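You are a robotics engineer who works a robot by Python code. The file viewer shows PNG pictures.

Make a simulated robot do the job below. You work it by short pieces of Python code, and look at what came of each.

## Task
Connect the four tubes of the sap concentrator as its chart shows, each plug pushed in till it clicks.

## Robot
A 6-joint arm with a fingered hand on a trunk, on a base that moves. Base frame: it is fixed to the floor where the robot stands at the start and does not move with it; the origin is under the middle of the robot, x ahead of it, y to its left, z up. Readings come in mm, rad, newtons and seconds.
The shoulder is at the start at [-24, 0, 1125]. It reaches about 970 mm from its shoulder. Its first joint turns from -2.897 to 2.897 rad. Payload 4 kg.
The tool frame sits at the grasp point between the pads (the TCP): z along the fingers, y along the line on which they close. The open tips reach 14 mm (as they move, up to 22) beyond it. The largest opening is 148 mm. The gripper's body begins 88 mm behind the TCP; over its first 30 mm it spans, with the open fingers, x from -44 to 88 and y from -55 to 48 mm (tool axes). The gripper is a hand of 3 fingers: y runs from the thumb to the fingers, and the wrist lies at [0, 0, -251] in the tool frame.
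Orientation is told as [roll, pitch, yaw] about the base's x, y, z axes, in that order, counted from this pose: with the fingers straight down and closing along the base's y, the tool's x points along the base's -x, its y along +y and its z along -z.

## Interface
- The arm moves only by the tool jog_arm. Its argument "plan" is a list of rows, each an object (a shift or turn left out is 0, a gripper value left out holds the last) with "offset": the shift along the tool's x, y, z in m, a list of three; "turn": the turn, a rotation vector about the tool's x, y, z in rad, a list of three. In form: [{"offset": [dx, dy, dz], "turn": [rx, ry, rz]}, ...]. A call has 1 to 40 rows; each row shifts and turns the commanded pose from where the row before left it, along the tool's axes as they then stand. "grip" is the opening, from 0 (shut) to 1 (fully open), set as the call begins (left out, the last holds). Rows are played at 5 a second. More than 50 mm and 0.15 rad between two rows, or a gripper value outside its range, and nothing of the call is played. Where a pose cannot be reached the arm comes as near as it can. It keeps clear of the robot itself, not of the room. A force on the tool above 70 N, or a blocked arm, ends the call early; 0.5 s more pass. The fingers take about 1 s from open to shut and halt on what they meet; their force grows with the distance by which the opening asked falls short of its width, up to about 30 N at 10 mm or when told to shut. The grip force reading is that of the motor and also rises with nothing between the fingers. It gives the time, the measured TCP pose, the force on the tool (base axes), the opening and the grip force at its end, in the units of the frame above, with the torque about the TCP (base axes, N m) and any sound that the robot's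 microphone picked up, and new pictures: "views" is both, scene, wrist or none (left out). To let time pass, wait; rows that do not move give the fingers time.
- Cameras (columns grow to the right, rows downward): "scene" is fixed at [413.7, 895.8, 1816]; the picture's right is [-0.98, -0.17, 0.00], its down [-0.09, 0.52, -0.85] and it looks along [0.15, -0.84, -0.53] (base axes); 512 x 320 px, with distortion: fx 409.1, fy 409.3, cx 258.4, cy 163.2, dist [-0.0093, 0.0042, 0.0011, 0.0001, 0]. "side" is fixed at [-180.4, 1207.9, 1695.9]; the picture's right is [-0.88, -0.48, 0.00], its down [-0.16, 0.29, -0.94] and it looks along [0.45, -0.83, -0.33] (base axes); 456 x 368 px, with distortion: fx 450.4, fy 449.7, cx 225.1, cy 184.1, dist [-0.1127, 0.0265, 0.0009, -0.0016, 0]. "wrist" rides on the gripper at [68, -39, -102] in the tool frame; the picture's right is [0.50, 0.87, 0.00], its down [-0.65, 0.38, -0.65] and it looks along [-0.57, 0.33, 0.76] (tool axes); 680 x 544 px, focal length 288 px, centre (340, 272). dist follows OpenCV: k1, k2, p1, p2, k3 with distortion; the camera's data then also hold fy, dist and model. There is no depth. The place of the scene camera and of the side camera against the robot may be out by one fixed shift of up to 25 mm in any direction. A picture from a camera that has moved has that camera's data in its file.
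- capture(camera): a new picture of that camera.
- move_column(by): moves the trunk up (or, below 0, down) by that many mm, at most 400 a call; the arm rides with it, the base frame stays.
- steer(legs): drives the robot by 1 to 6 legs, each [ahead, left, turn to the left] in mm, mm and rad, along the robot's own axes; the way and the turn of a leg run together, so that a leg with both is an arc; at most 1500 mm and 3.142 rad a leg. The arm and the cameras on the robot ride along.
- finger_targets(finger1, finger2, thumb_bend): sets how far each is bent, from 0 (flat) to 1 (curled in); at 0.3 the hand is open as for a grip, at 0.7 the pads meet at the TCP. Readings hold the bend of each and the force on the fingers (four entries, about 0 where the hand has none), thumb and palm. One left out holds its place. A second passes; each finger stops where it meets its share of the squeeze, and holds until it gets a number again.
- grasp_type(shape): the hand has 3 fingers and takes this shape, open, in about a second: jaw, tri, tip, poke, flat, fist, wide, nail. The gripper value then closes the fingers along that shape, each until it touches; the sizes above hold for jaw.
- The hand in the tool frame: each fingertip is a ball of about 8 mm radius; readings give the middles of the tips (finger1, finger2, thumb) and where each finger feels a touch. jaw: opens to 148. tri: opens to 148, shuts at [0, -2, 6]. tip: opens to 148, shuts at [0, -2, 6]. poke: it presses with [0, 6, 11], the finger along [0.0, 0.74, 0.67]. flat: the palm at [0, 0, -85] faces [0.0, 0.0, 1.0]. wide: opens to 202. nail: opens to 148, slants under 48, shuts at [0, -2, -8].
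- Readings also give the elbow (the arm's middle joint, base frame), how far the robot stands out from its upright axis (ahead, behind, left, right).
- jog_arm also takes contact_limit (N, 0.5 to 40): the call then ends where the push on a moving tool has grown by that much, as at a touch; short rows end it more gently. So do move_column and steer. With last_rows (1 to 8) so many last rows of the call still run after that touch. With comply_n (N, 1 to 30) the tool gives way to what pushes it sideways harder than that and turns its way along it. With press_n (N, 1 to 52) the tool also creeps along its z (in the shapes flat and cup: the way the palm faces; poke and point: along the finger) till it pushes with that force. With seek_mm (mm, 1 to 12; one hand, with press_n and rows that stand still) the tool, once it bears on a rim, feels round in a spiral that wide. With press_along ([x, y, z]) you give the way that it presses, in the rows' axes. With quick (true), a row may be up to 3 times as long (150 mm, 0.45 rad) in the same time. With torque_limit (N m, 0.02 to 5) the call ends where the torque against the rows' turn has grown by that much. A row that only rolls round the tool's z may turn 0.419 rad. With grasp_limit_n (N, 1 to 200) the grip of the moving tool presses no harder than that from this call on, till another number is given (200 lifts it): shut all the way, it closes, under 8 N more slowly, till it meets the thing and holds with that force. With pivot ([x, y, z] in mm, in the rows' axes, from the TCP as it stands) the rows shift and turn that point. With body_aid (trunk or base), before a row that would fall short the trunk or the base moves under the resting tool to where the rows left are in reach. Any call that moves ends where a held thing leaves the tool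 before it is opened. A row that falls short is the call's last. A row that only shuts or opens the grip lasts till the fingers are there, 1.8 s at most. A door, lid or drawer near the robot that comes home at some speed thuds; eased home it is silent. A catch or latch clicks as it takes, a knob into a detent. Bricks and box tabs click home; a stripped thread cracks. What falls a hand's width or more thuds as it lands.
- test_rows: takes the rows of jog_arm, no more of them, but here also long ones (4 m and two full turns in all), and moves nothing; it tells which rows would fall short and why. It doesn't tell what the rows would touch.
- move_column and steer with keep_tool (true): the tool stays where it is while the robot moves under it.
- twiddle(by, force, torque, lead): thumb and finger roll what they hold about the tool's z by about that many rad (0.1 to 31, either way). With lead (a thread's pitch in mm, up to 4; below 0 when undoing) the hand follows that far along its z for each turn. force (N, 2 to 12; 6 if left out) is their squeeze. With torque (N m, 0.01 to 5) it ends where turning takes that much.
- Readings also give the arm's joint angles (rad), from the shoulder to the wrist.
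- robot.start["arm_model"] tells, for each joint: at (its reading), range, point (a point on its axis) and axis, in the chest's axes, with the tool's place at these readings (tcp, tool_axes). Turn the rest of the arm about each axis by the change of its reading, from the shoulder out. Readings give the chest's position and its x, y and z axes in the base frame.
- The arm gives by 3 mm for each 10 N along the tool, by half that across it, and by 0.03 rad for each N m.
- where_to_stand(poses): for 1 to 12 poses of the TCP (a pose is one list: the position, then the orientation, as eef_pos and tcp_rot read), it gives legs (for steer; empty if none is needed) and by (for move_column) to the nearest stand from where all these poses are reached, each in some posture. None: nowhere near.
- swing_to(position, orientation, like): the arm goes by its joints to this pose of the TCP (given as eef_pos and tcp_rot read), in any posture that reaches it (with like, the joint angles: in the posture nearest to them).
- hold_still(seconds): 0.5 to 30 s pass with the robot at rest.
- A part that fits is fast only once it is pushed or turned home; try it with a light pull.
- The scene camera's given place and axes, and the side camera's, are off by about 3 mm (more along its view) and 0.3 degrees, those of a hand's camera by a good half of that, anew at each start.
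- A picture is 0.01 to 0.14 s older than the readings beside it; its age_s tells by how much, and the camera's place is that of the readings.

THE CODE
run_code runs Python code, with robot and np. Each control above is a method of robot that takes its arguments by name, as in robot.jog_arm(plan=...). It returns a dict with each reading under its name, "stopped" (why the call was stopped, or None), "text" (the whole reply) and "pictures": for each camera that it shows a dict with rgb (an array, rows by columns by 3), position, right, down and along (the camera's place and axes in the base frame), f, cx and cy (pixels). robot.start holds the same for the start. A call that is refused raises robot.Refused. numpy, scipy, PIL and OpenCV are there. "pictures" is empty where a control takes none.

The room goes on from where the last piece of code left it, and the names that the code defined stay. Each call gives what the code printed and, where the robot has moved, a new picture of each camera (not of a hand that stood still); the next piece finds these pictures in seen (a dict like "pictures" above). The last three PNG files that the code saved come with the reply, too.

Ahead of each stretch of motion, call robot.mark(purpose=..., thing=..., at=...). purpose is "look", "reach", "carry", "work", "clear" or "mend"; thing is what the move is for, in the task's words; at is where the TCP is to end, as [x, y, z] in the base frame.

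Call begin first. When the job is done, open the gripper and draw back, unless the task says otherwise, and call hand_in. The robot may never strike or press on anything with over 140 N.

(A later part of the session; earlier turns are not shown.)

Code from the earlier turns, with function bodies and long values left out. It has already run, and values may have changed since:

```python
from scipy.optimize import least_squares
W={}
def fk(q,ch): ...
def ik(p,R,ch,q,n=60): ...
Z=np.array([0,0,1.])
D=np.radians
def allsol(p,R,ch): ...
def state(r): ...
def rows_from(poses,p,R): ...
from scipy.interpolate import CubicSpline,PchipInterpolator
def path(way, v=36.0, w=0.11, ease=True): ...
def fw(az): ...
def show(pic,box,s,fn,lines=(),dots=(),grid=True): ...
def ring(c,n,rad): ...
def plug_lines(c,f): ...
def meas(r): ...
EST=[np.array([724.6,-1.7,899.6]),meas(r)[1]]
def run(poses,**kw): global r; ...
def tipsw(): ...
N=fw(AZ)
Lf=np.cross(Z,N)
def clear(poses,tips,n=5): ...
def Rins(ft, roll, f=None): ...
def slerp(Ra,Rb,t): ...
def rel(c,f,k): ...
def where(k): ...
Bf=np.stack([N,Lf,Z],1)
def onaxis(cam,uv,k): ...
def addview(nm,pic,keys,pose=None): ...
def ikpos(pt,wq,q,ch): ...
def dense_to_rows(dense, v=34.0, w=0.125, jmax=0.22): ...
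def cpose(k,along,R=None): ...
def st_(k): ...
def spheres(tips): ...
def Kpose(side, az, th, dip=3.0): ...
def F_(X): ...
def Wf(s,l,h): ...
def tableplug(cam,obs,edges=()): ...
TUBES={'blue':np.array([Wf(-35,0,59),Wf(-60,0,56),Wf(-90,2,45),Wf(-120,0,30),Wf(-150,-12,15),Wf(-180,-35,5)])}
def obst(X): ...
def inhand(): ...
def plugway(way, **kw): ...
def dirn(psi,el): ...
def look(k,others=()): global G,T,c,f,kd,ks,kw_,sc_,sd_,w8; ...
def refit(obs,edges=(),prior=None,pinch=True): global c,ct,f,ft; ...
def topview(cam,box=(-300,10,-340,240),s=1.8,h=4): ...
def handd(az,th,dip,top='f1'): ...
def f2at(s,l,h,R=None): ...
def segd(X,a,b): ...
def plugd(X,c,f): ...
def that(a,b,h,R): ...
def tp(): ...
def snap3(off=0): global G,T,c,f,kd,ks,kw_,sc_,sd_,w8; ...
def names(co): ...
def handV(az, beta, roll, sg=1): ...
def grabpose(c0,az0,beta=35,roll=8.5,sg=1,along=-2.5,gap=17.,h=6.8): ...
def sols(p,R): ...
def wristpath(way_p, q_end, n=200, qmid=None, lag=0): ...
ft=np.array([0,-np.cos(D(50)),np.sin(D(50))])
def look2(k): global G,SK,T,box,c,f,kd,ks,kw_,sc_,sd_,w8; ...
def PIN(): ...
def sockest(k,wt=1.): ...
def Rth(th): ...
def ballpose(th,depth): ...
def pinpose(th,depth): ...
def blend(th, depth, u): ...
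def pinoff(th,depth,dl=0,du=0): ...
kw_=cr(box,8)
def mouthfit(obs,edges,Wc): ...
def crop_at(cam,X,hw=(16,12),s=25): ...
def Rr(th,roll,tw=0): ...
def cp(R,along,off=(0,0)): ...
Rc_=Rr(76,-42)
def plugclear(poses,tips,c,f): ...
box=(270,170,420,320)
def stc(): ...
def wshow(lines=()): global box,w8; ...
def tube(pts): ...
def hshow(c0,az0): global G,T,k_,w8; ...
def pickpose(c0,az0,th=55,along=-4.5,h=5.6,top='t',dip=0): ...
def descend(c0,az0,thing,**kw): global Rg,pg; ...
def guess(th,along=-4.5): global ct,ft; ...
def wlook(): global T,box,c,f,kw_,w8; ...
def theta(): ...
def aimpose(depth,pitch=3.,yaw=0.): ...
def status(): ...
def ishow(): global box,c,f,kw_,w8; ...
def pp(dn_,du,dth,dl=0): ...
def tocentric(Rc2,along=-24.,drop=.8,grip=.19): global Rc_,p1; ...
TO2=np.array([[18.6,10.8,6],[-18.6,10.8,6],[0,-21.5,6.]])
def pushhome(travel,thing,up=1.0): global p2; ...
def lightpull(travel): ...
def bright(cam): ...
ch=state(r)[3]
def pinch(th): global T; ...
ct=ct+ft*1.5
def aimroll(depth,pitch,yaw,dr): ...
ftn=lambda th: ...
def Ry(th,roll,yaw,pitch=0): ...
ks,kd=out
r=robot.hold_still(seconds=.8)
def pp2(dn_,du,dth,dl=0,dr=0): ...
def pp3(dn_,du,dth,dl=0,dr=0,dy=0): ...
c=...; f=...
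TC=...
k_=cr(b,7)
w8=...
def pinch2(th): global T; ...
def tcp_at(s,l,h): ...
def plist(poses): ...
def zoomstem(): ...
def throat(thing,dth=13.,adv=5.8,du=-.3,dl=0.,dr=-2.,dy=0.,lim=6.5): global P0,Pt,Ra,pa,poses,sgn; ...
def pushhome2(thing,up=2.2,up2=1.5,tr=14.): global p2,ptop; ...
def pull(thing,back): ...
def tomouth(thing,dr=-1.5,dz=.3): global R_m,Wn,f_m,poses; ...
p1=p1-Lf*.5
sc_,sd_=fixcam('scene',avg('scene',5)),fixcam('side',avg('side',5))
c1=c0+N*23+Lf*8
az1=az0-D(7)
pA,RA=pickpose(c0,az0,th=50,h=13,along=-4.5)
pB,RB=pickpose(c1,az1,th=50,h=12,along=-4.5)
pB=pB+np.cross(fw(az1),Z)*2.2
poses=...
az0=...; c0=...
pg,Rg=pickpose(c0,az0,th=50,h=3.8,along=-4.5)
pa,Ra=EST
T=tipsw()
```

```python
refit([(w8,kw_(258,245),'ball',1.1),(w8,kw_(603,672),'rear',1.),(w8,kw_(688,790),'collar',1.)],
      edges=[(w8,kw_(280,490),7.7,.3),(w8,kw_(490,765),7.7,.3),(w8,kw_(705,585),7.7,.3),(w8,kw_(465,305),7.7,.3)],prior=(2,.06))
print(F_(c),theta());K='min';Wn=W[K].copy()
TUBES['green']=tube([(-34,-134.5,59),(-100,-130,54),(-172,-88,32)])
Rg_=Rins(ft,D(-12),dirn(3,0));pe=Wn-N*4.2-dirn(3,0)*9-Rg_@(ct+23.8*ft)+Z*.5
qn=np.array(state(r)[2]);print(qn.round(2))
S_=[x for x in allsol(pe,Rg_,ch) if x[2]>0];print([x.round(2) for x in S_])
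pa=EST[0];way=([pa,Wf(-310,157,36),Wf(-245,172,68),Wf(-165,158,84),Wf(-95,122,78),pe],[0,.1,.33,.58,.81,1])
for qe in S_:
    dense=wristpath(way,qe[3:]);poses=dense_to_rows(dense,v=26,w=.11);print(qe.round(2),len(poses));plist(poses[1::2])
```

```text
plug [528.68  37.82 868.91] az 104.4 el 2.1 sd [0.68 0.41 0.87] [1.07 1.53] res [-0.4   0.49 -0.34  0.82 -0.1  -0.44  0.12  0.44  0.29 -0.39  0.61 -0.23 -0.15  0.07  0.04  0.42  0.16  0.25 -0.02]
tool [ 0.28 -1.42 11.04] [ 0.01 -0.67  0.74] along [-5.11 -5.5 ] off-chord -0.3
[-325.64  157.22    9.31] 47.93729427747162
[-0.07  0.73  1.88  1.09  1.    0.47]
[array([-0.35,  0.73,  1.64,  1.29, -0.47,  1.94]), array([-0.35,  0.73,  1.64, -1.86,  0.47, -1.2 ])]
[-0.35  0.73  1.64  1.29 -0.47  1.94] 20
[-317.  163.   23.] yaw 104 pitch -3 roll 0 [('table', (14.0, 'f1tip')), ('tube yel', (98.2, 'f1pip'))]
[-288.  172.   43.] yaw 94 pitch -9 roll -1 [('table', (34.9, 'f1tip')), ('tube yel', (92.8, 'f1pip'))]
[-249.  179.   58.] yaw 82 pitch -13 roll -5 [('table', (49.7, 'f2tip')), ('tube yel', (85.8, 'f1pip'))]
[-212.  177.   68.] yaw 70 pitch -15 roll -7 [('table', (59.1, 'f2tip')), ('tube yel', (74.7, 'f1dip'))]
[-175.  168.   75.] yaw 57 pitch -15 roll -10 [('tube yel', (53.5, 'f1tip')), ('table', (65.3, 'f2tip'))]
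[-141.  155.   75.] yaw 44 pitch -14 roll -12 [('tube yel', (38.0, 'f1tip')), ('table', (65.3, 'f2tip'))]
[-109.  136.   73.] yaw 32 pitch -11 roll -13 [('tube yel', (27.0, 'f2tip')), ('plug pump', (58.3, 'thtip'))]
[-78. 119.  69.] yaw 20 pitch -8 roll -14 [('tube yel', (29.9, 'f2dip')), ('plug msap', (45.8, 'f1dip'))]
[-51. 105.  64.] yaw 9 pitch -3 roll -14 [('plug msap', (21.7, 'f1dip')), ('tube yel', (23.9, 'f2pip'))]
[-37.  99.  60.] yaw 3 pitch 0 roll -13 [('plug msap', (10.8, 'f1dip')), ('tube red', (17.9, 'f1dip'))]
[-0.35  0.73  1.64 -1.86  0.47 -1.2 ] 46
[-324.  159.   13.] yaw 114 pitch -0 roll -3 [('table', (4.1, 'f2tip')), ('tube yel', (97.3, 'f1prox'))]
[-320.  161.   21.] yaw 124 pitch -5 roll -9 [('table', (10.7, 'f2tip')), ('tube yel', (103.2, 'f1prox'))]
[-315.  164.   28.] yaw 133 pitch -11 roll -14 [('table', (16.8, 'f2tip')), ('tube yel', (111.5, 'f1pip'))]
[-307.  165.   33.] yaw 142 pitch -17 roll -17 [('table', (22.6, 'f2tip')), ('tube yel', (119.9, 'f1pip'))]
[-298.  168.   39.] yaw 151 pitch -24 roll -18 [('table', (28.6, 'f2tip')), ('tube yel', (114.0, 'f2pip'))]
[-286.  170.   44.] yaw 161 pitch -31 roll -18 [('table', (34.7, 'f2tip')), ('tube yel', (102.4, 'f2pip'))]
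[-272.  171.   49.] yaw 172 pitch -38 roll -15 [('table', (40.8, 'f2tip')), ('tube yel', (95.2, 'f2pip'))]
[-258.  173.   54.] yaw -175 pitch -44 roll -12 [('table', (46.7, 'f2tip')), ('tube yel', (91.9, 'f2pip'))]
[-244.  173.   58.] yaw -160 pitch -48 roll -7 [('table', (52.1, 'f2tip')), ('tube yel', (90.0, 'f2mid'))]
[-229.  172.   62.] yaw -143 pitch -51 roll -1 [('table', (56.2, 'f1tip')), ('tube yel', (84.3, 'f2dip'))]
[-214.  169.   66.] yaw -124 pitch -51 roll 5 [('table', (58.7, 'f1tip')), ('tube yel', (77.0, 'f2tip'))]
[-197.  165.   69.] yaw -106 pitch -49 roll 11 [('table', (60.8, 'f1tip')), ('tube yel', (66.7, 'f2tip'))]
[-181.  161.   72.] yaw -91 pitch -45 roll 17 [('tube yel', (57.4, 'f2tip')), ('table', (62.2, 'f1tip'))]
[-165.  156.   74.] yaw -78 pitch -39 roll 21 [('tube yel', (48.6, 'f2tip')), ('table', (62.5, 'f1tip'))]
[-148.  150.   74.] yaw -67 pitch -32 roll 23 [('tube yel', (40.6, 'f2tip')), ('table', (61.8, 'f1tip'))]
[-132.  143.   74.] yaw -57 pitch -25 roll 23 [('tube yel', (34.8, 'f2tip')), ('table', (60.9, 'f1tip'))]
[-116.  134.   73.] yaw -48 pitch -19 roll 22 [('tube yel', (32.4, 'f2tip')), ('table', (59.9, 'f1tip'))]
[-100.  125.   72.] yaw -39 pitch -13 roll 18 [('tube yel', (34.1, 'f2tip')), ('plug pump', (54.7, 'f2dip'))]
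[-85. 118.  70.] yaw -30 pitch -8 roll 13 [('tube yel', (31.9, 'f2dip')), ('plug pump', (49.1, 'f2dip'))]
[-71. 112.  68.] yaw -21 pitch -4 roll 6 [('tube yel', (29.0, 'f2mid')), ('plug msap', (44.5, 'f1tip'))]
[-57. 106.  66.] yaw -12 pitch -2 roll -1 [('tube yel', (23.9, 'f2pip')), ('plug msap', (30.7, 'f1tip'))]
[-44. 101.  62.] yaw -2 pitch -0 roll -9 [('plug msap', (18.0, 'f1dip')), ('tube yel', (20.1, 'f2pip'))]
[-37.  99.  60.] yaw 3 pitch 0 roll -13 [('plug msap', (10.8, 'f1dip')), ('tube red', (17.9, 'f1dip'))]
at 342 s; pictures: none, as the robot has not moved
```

```python
qe=[x for x in S_ if x[4]<0][0];psw=PchipInterpolator(way[1],np.array(way[0]));qm=[];q_=qn.copy()
for u,yaw,ro in((.2,97,0),(.4,75,-2),(.6,51,-6),(.8,25,-10)):
    def rs(x):
        q=ikpos(psw(u),x,q_,ch);R_=fk(q,ch)[1];f_=R_@ft
        return [np.degrees(np.arctan2(f_@Lf,f_@N))-yaw,np.degrees(np.arcsin(f_[2]))*.8,(-np.degrees(np.arcsin(R_[2,0]))-ro)*.6,(x[0]-1.45)*14]
    s=least_squares(rs,qn[3:]+(qe[3:]-qn[3:])*u,diff_step=1e-3);qm.append((u,s.x));print(u,s.x.round(2),np.round(s.fun,1))
dense=wristpath(way,qe[3:],qmid=qm);poses=dense_to_rows(dense,v=26,w=.11);print(len(poses),np.linalg.norm(poses[-1][0]-pe));plist(poses)
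print(robot.test_rows(plan=rows_from(poses,*EST))['text'])
```

```text
0.2 [1.26 0.89 0.55] [-0.8  0.6 -1.1 -2.7]
0.4 [1.51 0.71 0.68] [ 0.3 -0.3  0.4  0.8]
0.6 [1.72 0.42 0.85] [ 1.7 -3.5  2.8  3.8]
0.8 [ 1.32 -0.12  1.62] [-1.2 -7.6 -0.3 -1.9]
20 0.002893159618732903
[-322.  160.   17.] yaw 107 pitch 2 roll -0 [('table', (7.4, 'f1tip')), ('tube yel', (97.4, 'f1prox'))]
[-311.  166.   30.] yaw 103 pitch 1 roll -1 [('table', (21.2, 'f1tip')), ('tube yel', (95.4, 'f1pip'))]
[-291.  173.   44.] yaw 97 pitch 1 roll -2 [('table', (34.8, 'f2tip')), ('tube yel', (88.0, 'f1pip'))]
[-269.  178.   54.] yaw 91 pitch 1 roll -2 [('table', (44.4, 'f2tip')), ('tube yel', (80.4, 'f1pip'))]
[-249.  181.   60.] yaw 85 pitch 0 roll -2 [('table', (50.9, 'f2tip')), ('tube yel', (74.8, 'f1pip'))]
[-232.  181.   65.] yaw 79 pitch -0 roll -1 [('table', (55.9, 'f1tip')), ('tube yel', (70.8, 'f1pip'))]
[-213.  179.   70.] yaw 73 pitch -1 roll -1 [('table', (60.6, 'f1tip')), ('tube yel', (68.3, 'f1pip'))]
[-196.  175.   73.] yaw 67 pitch -1 roll -1 [('tube yel', (62.3, 'f1dip')), ('table', (64.4, 'f1tip'))]
[-178.  171.   76.] yaw 61 pitch -2 roll -1 [('tube yel', (54.1, 'f1tip')), ('table', (67.1, 'f1tip'))]
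[-160.  165.   77.] yaw 55 pitch -4 roll -1 [('tube yel', (43.5, 'f1tip')), ('table', (68.3, 'f1tip'))]
[-143.  158.   76.] yaw 49 pitch -6 roll -2 [('tube yel', (36.0, 'f1tip')), ('table', (67.8, 'f2tip'))]
[-129.  150.   75.] yaw 44 pitch -9 roll -4 [('tube yel', (34.6, 'f1tip')), ('table', (66.4, 'f2tip'))]
[-117.  143.   74.] yaw 38 pitch -11 roll -6 [('tube yel', (30.4, 'f2tip')), ('plug pump', (62.8, 'thtip'))]
[-106.  135.   72.] yaw 32 pitch -11 roll -8 [('tube yel', (27.5, 'f2tip')), ('plug pump', (57.3, 'thtip'))]
[-94. 128.  71.] yaw 26 pitch -10 roll -10 [('tube yel', (28.8, 'f2tip')), ('plug pump', (54.6, 'thtip'))]
[-82. 121.  70.] yaw 20 pitch -8 roll -11 [('tube yel', (30.3, 'f2dip')), ('plug msap', (48.4, 'f1dip'))]
[-69. 114.  68.] yaw 14 pitch -6 roll -12 [('tube yel', (30.1, 'f2mid')), ('plug msap', (37.6, 'f1dip'))]
[-55. 107.  65.] yaw 9 pitch -3 roll -12 [('tube yel', (25.7, 'f2pip')), ('plug msap', (25.9, 'f1dip'))]
[-44. 102.  62.] yaw 5 pitch -1 roll -12 [('plug msap', (16.2, 'f1dip')), ('tube yel', (21.7, 'f2pip'))]
[-37.  99.  60.] yaw 3 pitch 0 roll -13 [('plug msap', (10.8, 'f1dip')), ('tube red', (17.9, 'f1dip'))]
every row is in reach
fingertips at the last pose, as now bent (base frame): [[806.0, -55.0, 923.0], [806.0, -30.0, 918.0], [821.0, -39.0, 937.0]]
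at 342 s; pictures: scene, wrist, side
```

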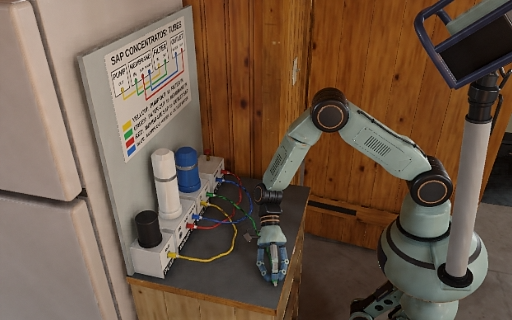

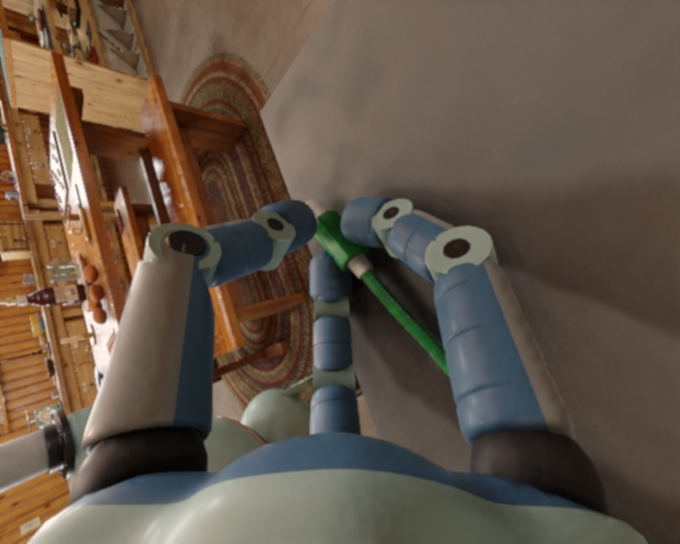

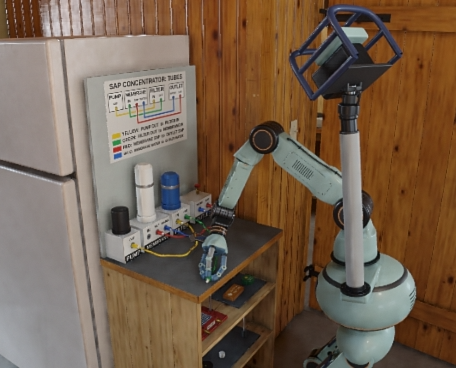

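```python
robot.mark(purpose='carry',thing='green tube plug',at=[float(x) for x in pe])
run(poses);tp();print(np.round(state(r)[2],2));look2('min')
```

```text
[[-40.7, 85.4, 63.5], [-43.9, 112.0, 58.1], [-27.5, 104.7, 78.8]] [0.4, -0.2, -0.6] [0.67, 0.67, 0.63] [8.9, 9.3, 0.0, 0.0, 0.0, 0.1] [[13.9, 1.9, 7.9], [-13.4, 2.3, 6.3], [-0.5, -21.9, 5.7]] ['touch: [[7.4, 3.0, 7.7], [-8.4, 3.4, 6.8], -]']
[-0.35  0.73  1.64  1.3  -0.47  1.93]
wrist 17.824343101211074
min [ 0.   -2.13  1.88] (57, array([ 2.13, -1.88, 11.76]), np.float64(0.08))
scene 0.8014506022135417
side 0.8107877256547165
at 346 s; pictures: scene, wrist, side, a.png, b.png, c.png
```

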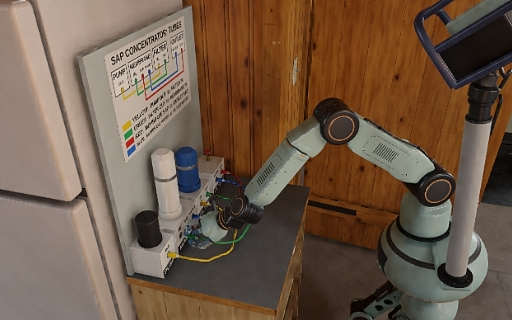

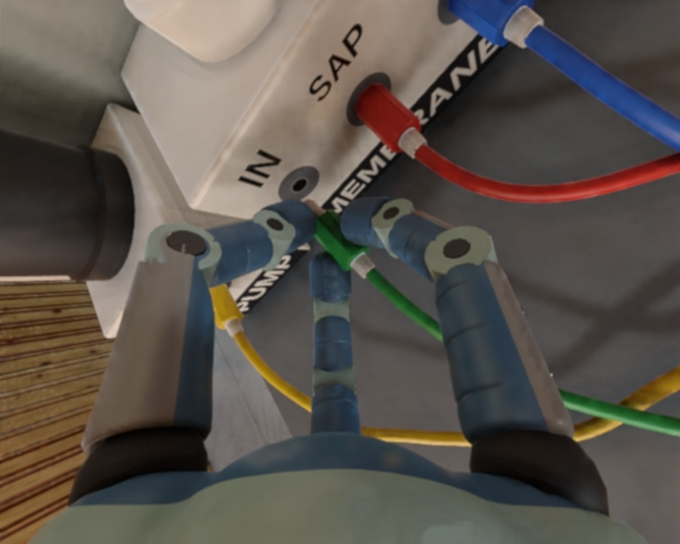

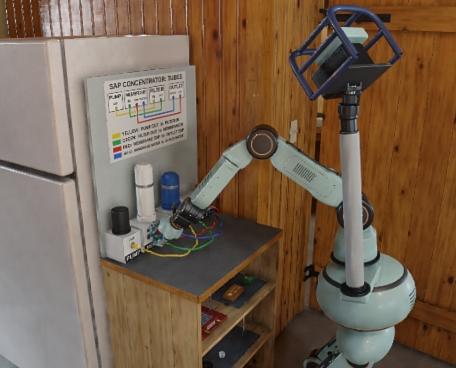

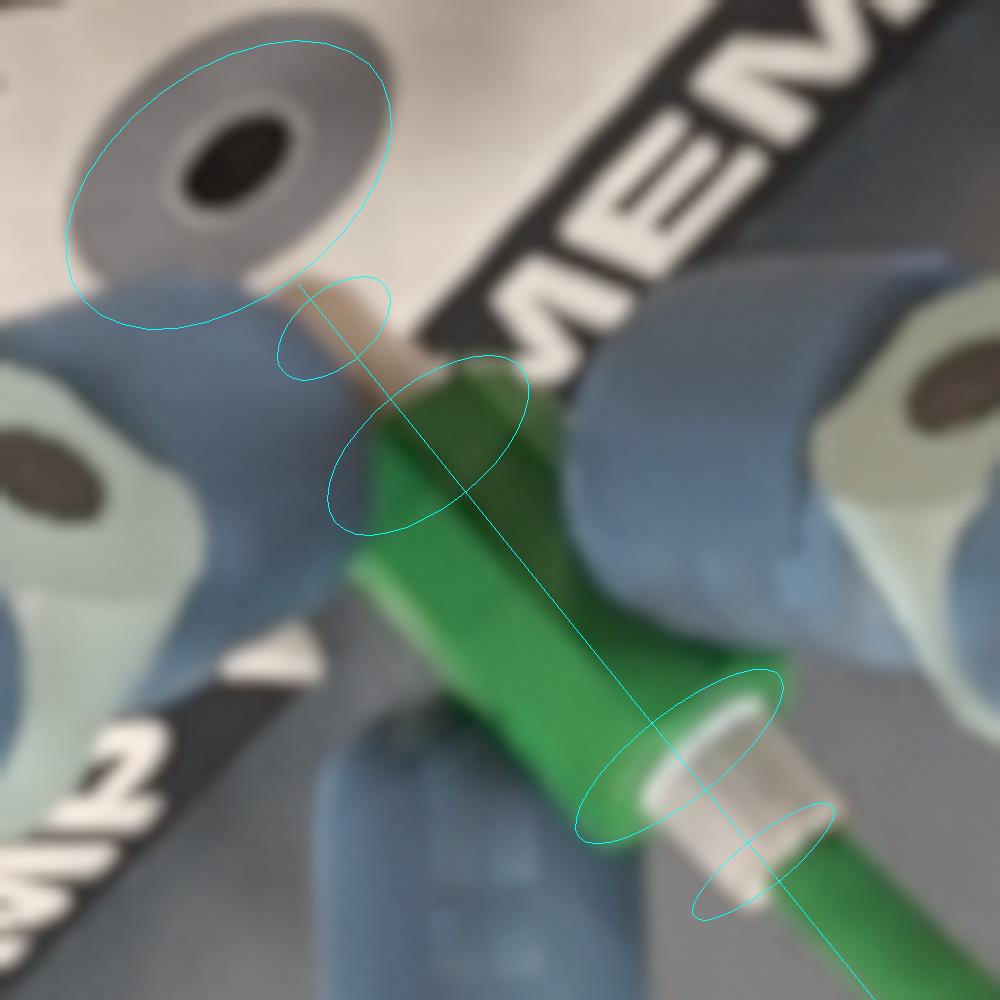

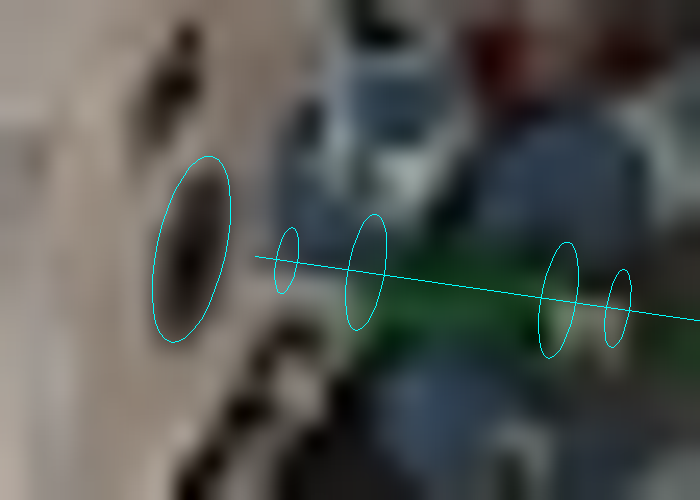

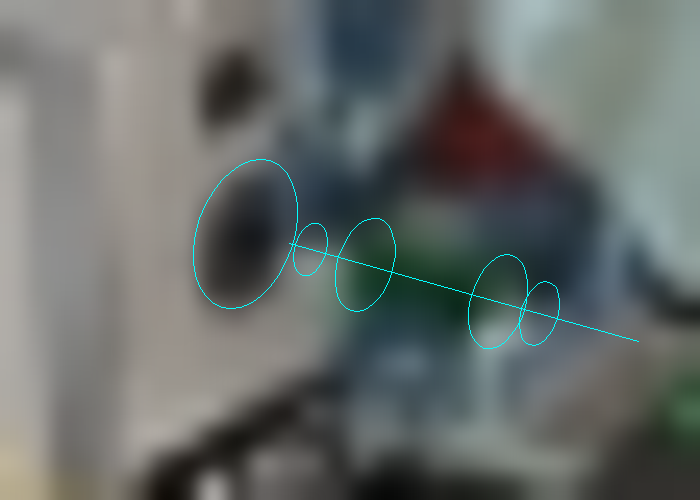

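```python
SK0=SK.copy();look2('min');print((SK-SK0)@Bf,(meas(r)[0]-EST[0])@Bf)
refit([(w8,kw_(328,322),'ball',.9),(w8,kw_(693,757),'rear',1.),(w8,kw_(795,860),'collar',1.),(sc_,ks(590,325),'cm',1.),(sc_,ks(290,290),'ball',1.)],
      edges=[(w8,kw_(348,582),7.7,.3),(w8,kw_(590,845),7.7,.3),(w8,kw_(795,670),7.7,.3),(w8,kw_(560,410),7.7,.3)],prior=(1.2,.06))
rel(c,f,K);print(theta());Wn=sockest(K);print((Wn-W[K])@Bf)
show(w8,box,8,'a.png',plug_lines(c,f)+[ring(Wn,N,11.8)])
```

```text
wrist 1.0568654483852364
min [ 0.   -2.13  1.87] (57, array([ 2.13, -1.87, 11.77]), np.float64(0.07))
scene 0.7983256022135417
side 0.8149134725400458
[-0.    0.   -0.01] [0.18 0.18 0.24]
plug [811.54 -42.87 919.8 ] az -0.4 el 3.9 sd [0.41 0.28 0.74] [0.74 1.61] res [-1.4   1.78 -0.03  0.2  -1.2   0.42  0.02 -0.53 -0.17 -1.35  2.02 -0.62 -0.66 -0.21  0.71 -0.17 -0.1   0.05 -0.12  0.09 -0.26 -0.35 -1.14]
tool [ 0.11 -1.12 11.12] [ 0.01 -0.72  0.69] along [-5.67 -5.93] off-chord -0.2
tip: depth -9.2 left 0.5 up 2.2 | yaw 4.1 pitch 3.9
43.857349967736866
[ 1.2  -1.54  0.35]
at 346 s; pictures: b.png, c.png, a.png
```

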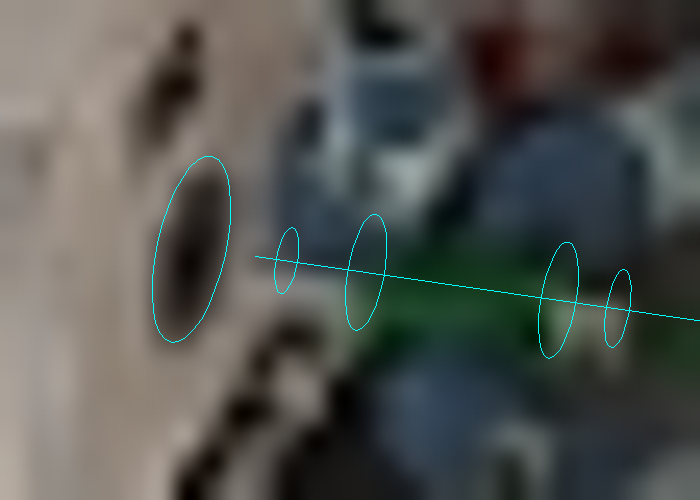

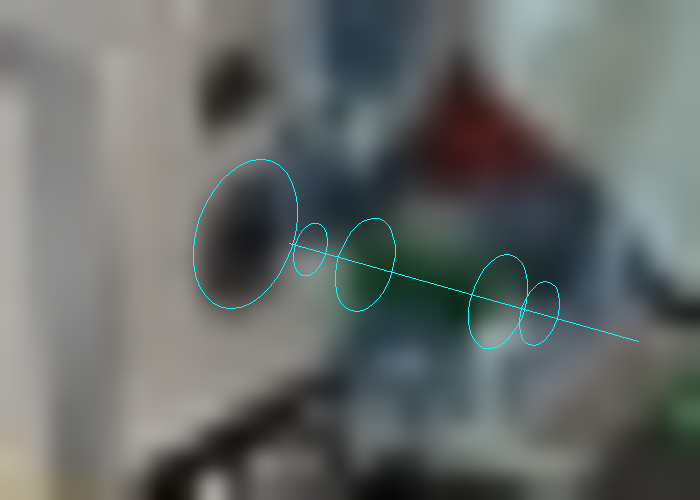

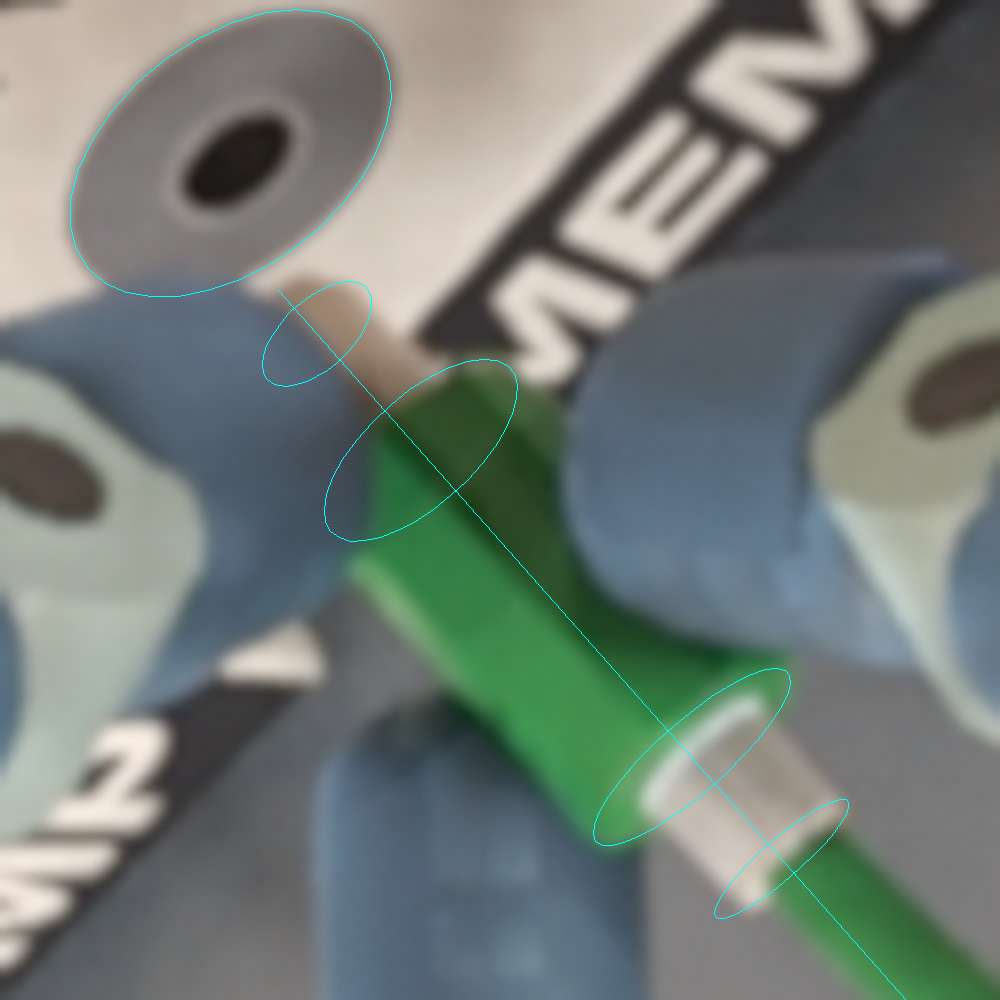

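```python
tomouth('green tube plug',dr=-3.,dz=.4)
```

```text
tip: depth -9.2 left 0.5 up 2.2 | yaw 4.1 pitch 3.9
43.857349967736866
[ 1.2  -1.54  0.35]
ball [-10.35   1.7    1.58]
[('box', (0.7, 'thtip')), ('plug msap', (11.0, 'f1dip')), ('tube red', (17.8, 'f1dip'))] [-0.37  0.78  1.47  1.73 -0.53  1.5 ]
ball: depth 5.1 left 1.0 up -0.3 F [-2.13  0.33  0.2 ] [9.6, 9.9, 0.0, 0.0, 0.0, 0.1] [[13.9, 1.9, 7.9], [-13.3, 3.2, 5.7], [-0.5, -21.9, 5.7]] ['touch: [[8.9, 3.7, 6.9], [-7.3, 3.3, 6.5], -]']
wrist 2.1408277465397925
pinch [-28.5   0.7   0.7]
wrist 7.441223327566321
at 348 s; pictures: scene, wrist, side, a.png, b.png
```

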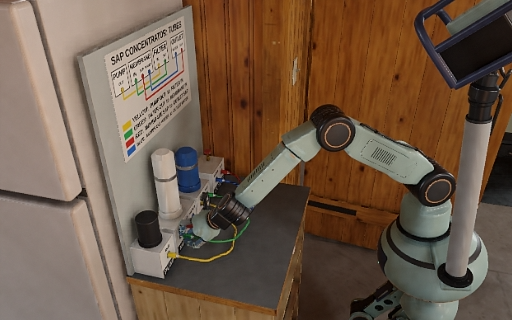

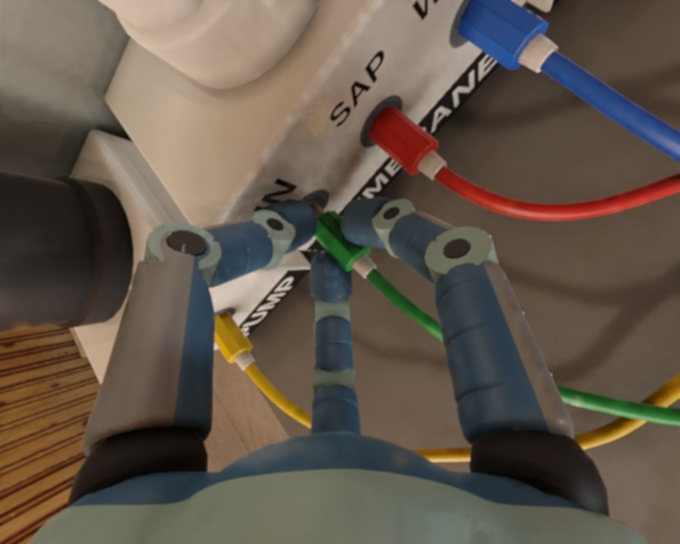

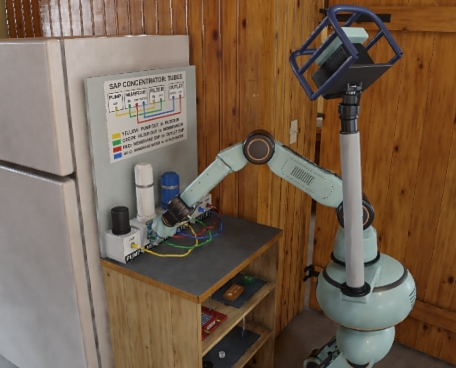

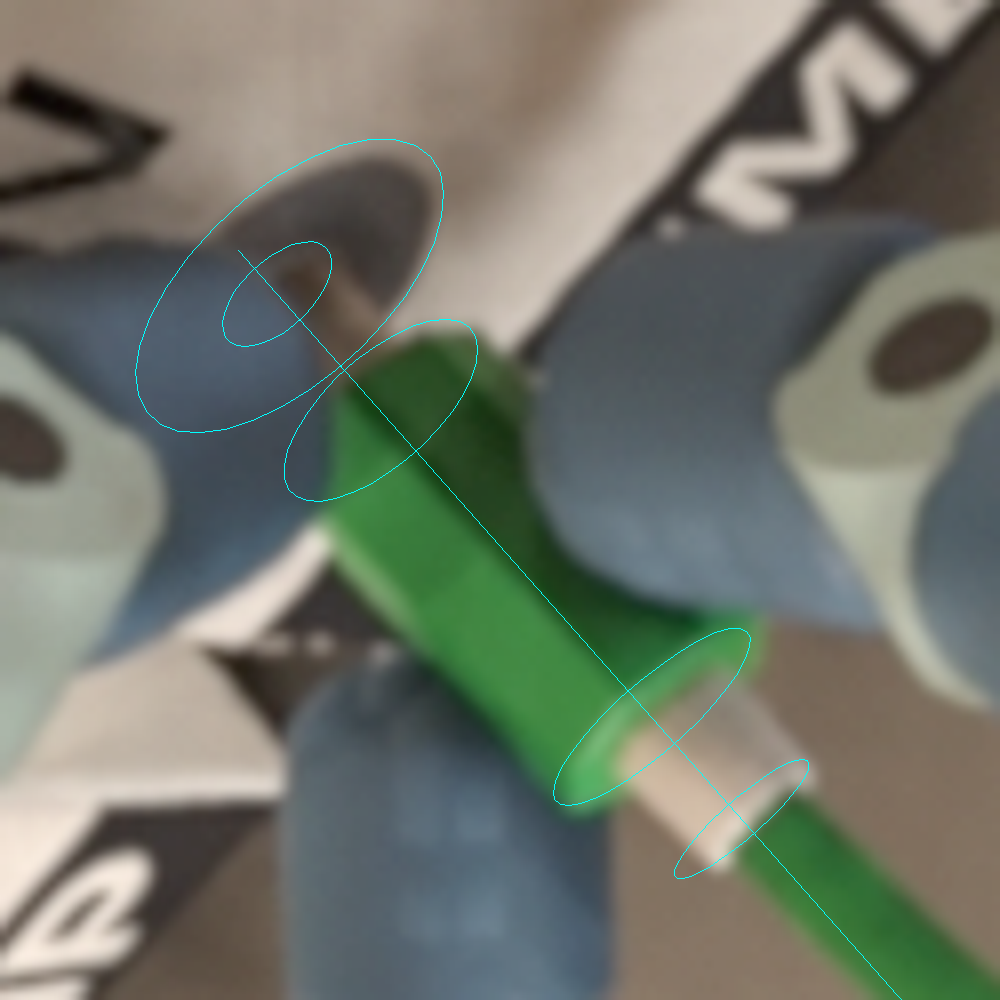

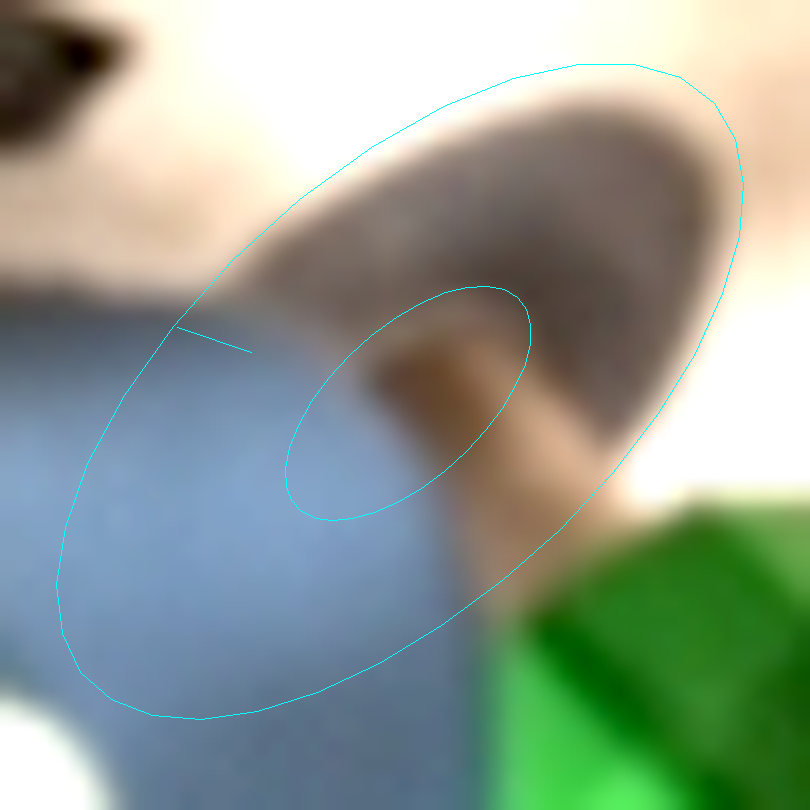

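```python
Wn=Wn+Lf*.9
throat('green tube plug',dth=12.5,du=.9,dl=0,dr=-5,adv=5.6)
```

```text
[-0.39  0.81  1.58  1.17 -0.66  1.99] [('box', (-0.4, 'thtip')), ('plug msap', (10.6, 'f1mid')), ('tube red', (17.0, 'f1dip'))]
tips at [-23.6   0.9   2.8] F [-4.88 -0.38 -1.6 ] [10.0, 10.1, 0.1, 0.0, 0.0, 0.1] [[14.1, 4.1, 7.0], [-13.2, 4.0, 7.2], [-0.5, -21.9, 5.7]] ['touch: [[7.5, 4.9, 7.0], [-6.9, 4.1, 7.5], -]']
wrist 7.108388300173011
pinch [-24.9  -0.9  -0.7]
at 350 s; pictures: scene, wrist, side, a.png
```

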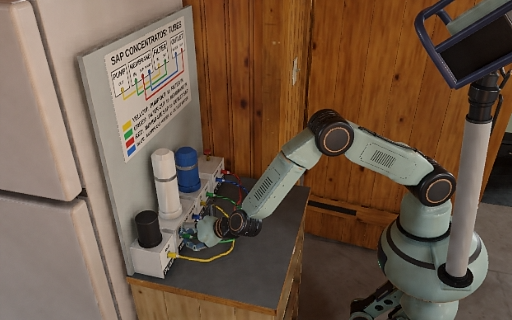

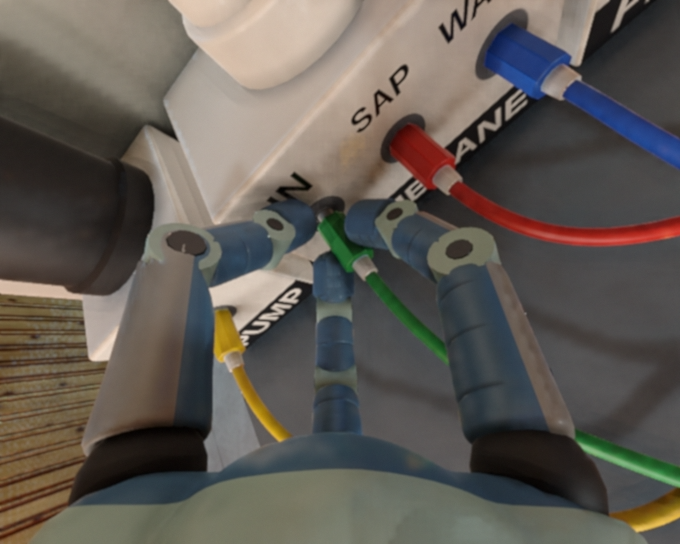

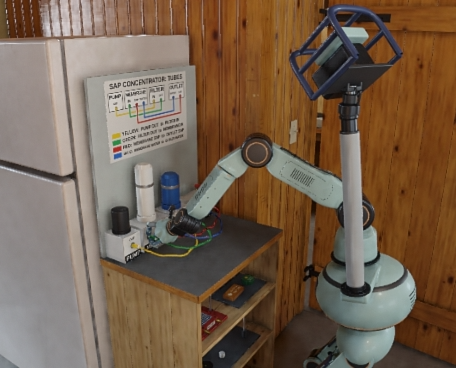

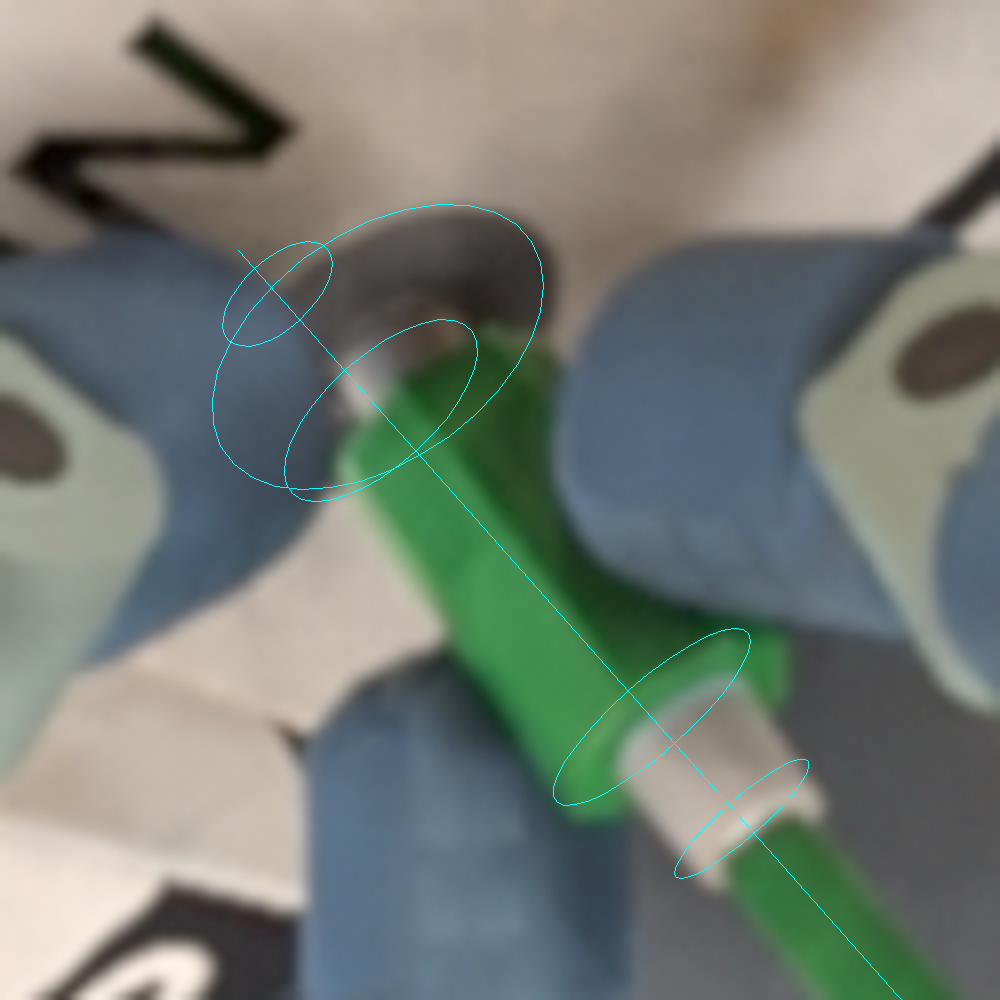

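```python
Wn=Wn-Lf*.5
for th_,ro in((72,-38),(73,-42),(70,-42)):
    poses=tocentric(Rr(th_,ro),along=-24.5,drop=.2);q_=np.array(state(r)[2])
    for p_ in poses: q_=ik(p_[0],p_[1],ch,q_)[0]
    print(th_,ro,len(poses),q_.round(2),clear(poses,TO2,4),np.array(plugclear(poses,TO2,Wn-N*19.3,N)),clear([(p1+N*8+Z*3,Rc_)],TC,4))
```

```text
72 -38 6 [-0.41  0.93  1.65  0.81 -1.03  2.09] [('box', (3.1, 'thtip')), ('plug msap', (3.7, 'f1dip')), ('tube yel', (9.1, 'f2root')), ('tube red', (10.4, 'f1dip'))] [3.4 3.9 4.6 5.2 4.9 5.1] [('box', (4.1, 'thtip')), ('plug msap', (7.0, 'f1mid')), ('tube yel', (13.3, 'f2root')), ('tube red', (14.7, 'f1mid'))]
73 -42 6 [-0.41  0.94  1.64  0.8  -1.07  2.03] [('box', (3.1, 'thtip')), ('plug msap', (4.7, 'f1dip')), ('tube yel', (8.2, 'f2root')), ('table', (8.7, 'f2pip'))] [3.4 3.8 4.6 5.3 5.1 5.2] [('box', (4.3, 'thtip')), ('plug msap', (8.6, 'f1mid')), ('tube yel', (11.5, 'f2palm')), ('table', (15.2, 'f2pip'))]
70 -42 6 [-0.42  0.93  1.62  0.88 -1.03  1.97] [('box', (3.0, 'thtip')), ('plug msap', (5.4, 'f1dip')), ('tube yel', (8.5, 'f2root')), ('table', (10.6, 'f2pip'))] [3.4 3.8 4.5 4.9 4.7 4.9] [('box', (3.8, 'thtip')), ('plug msap', (10.4, 'f1mid')), ('tube yel', (12.7, 'f2root')), ('table', (17.1, 'f2pip'))]
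at 350 s; pictures: none, as the robot has not moved
```

```python
poses=tocentric(Rr(73,-41),along=-24.5,drop=.2)
robot.mark(purpose='reach',thing='green tube plug',at=[float(x) for x in p1])
run(poses,grip=.18);stc();wshow(plug_lines(Wn-N*19.3,N))
```

```text
tips at [-23.9  -0.3  -1. ] F [-0.7  -0.05 -0.1 ] [0.0, 0.0, 0.0, 0.0, 0.0, 0.1] [[19.2, 10.2, 6.1], [-18.2, 9.6, 6.3], [0.3, -21.4, 5.8]] []
wrist 0.8447529195501731
at 351 s; pictures: scene, wrist, side, a.png
```

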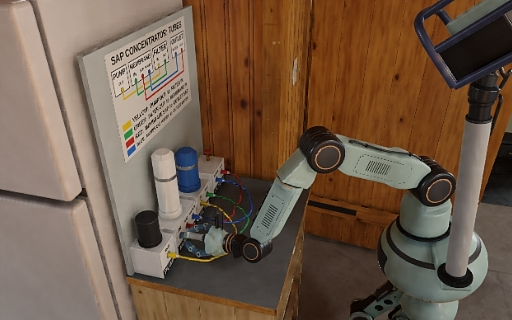

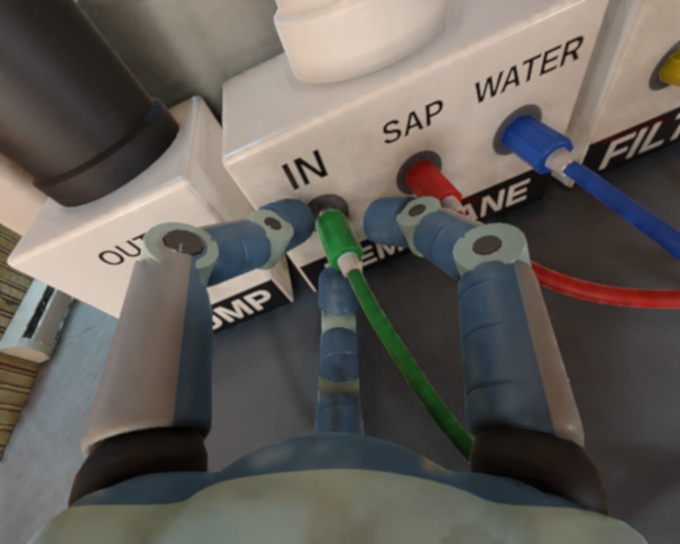

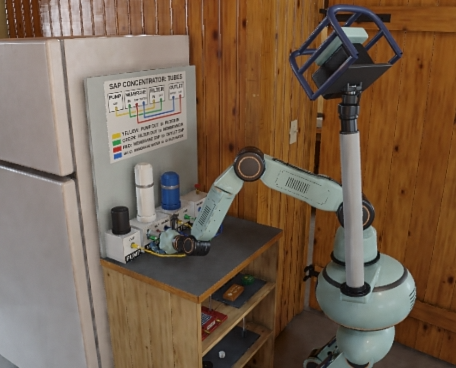

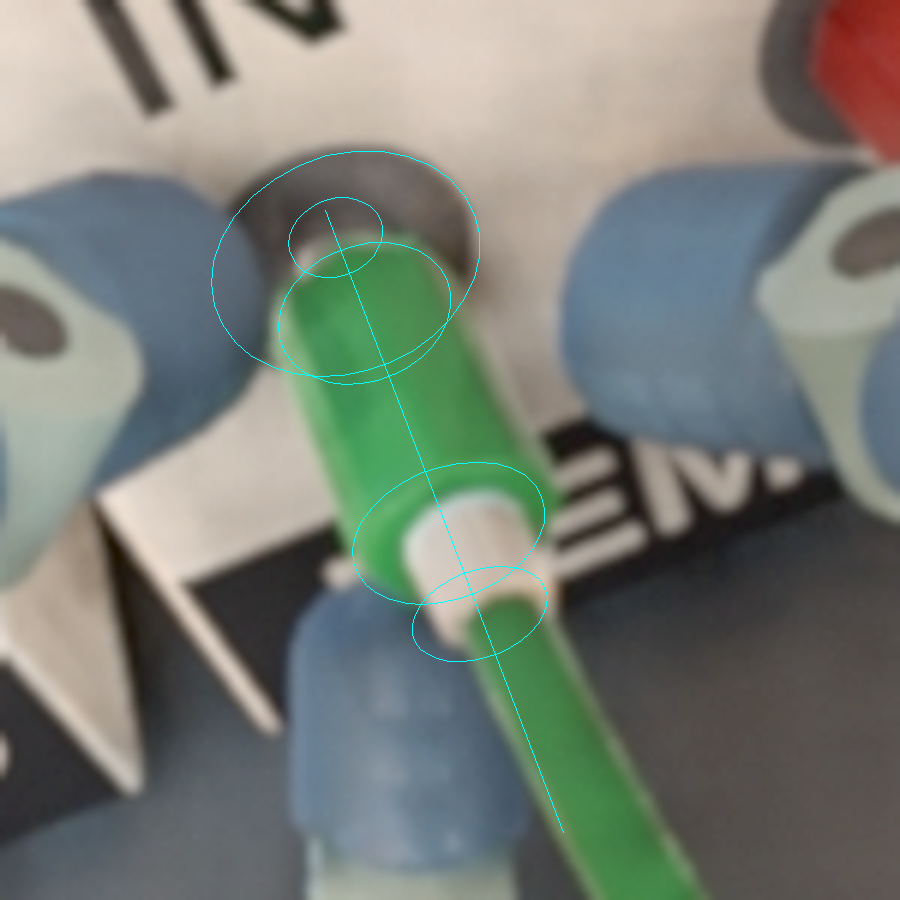

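```python
ok=pushhome2('green tube plug',up=1.8,up2=1.0,tr=14);print(ok);wshow(plug_lines(Wn-N*13,N))
```

```text
tips at [-23.5   0.5   0.7] F [ 1.77  0.44 -0.5 ] [20.3, 20.2, 0.1, 0.0, 20.4, 0.0] [[12.3, 6.1, 6.2], [-9.6, 6.0, 5.5], [0.2, -12.2, 5.1]] ['touch: [[7.7, 4.4, 4.5], [-6.8, 4.1, 5.1], [0.4, -7.0, 5.7]]']
tips at [-16.1   1.    1.6] F [-11.93   2.47   0.8 ] [30.0, 31.6, 0.0, 0.0, 27.4, 0.0] [[11.5, 7.5, 4.6], [-11.5, 6.9, 5.8], [0.0, -10.7, 4.2]] ['touch: [[7.9, 4.6, 5.5], [-6.6, 4.4, 4.3], [0.8, -6.0, 4.2]]', 'heard: snap']
True
wrist 1.0357212370242215
at 354 s; pictures: scene, wrist, side, a.png
```

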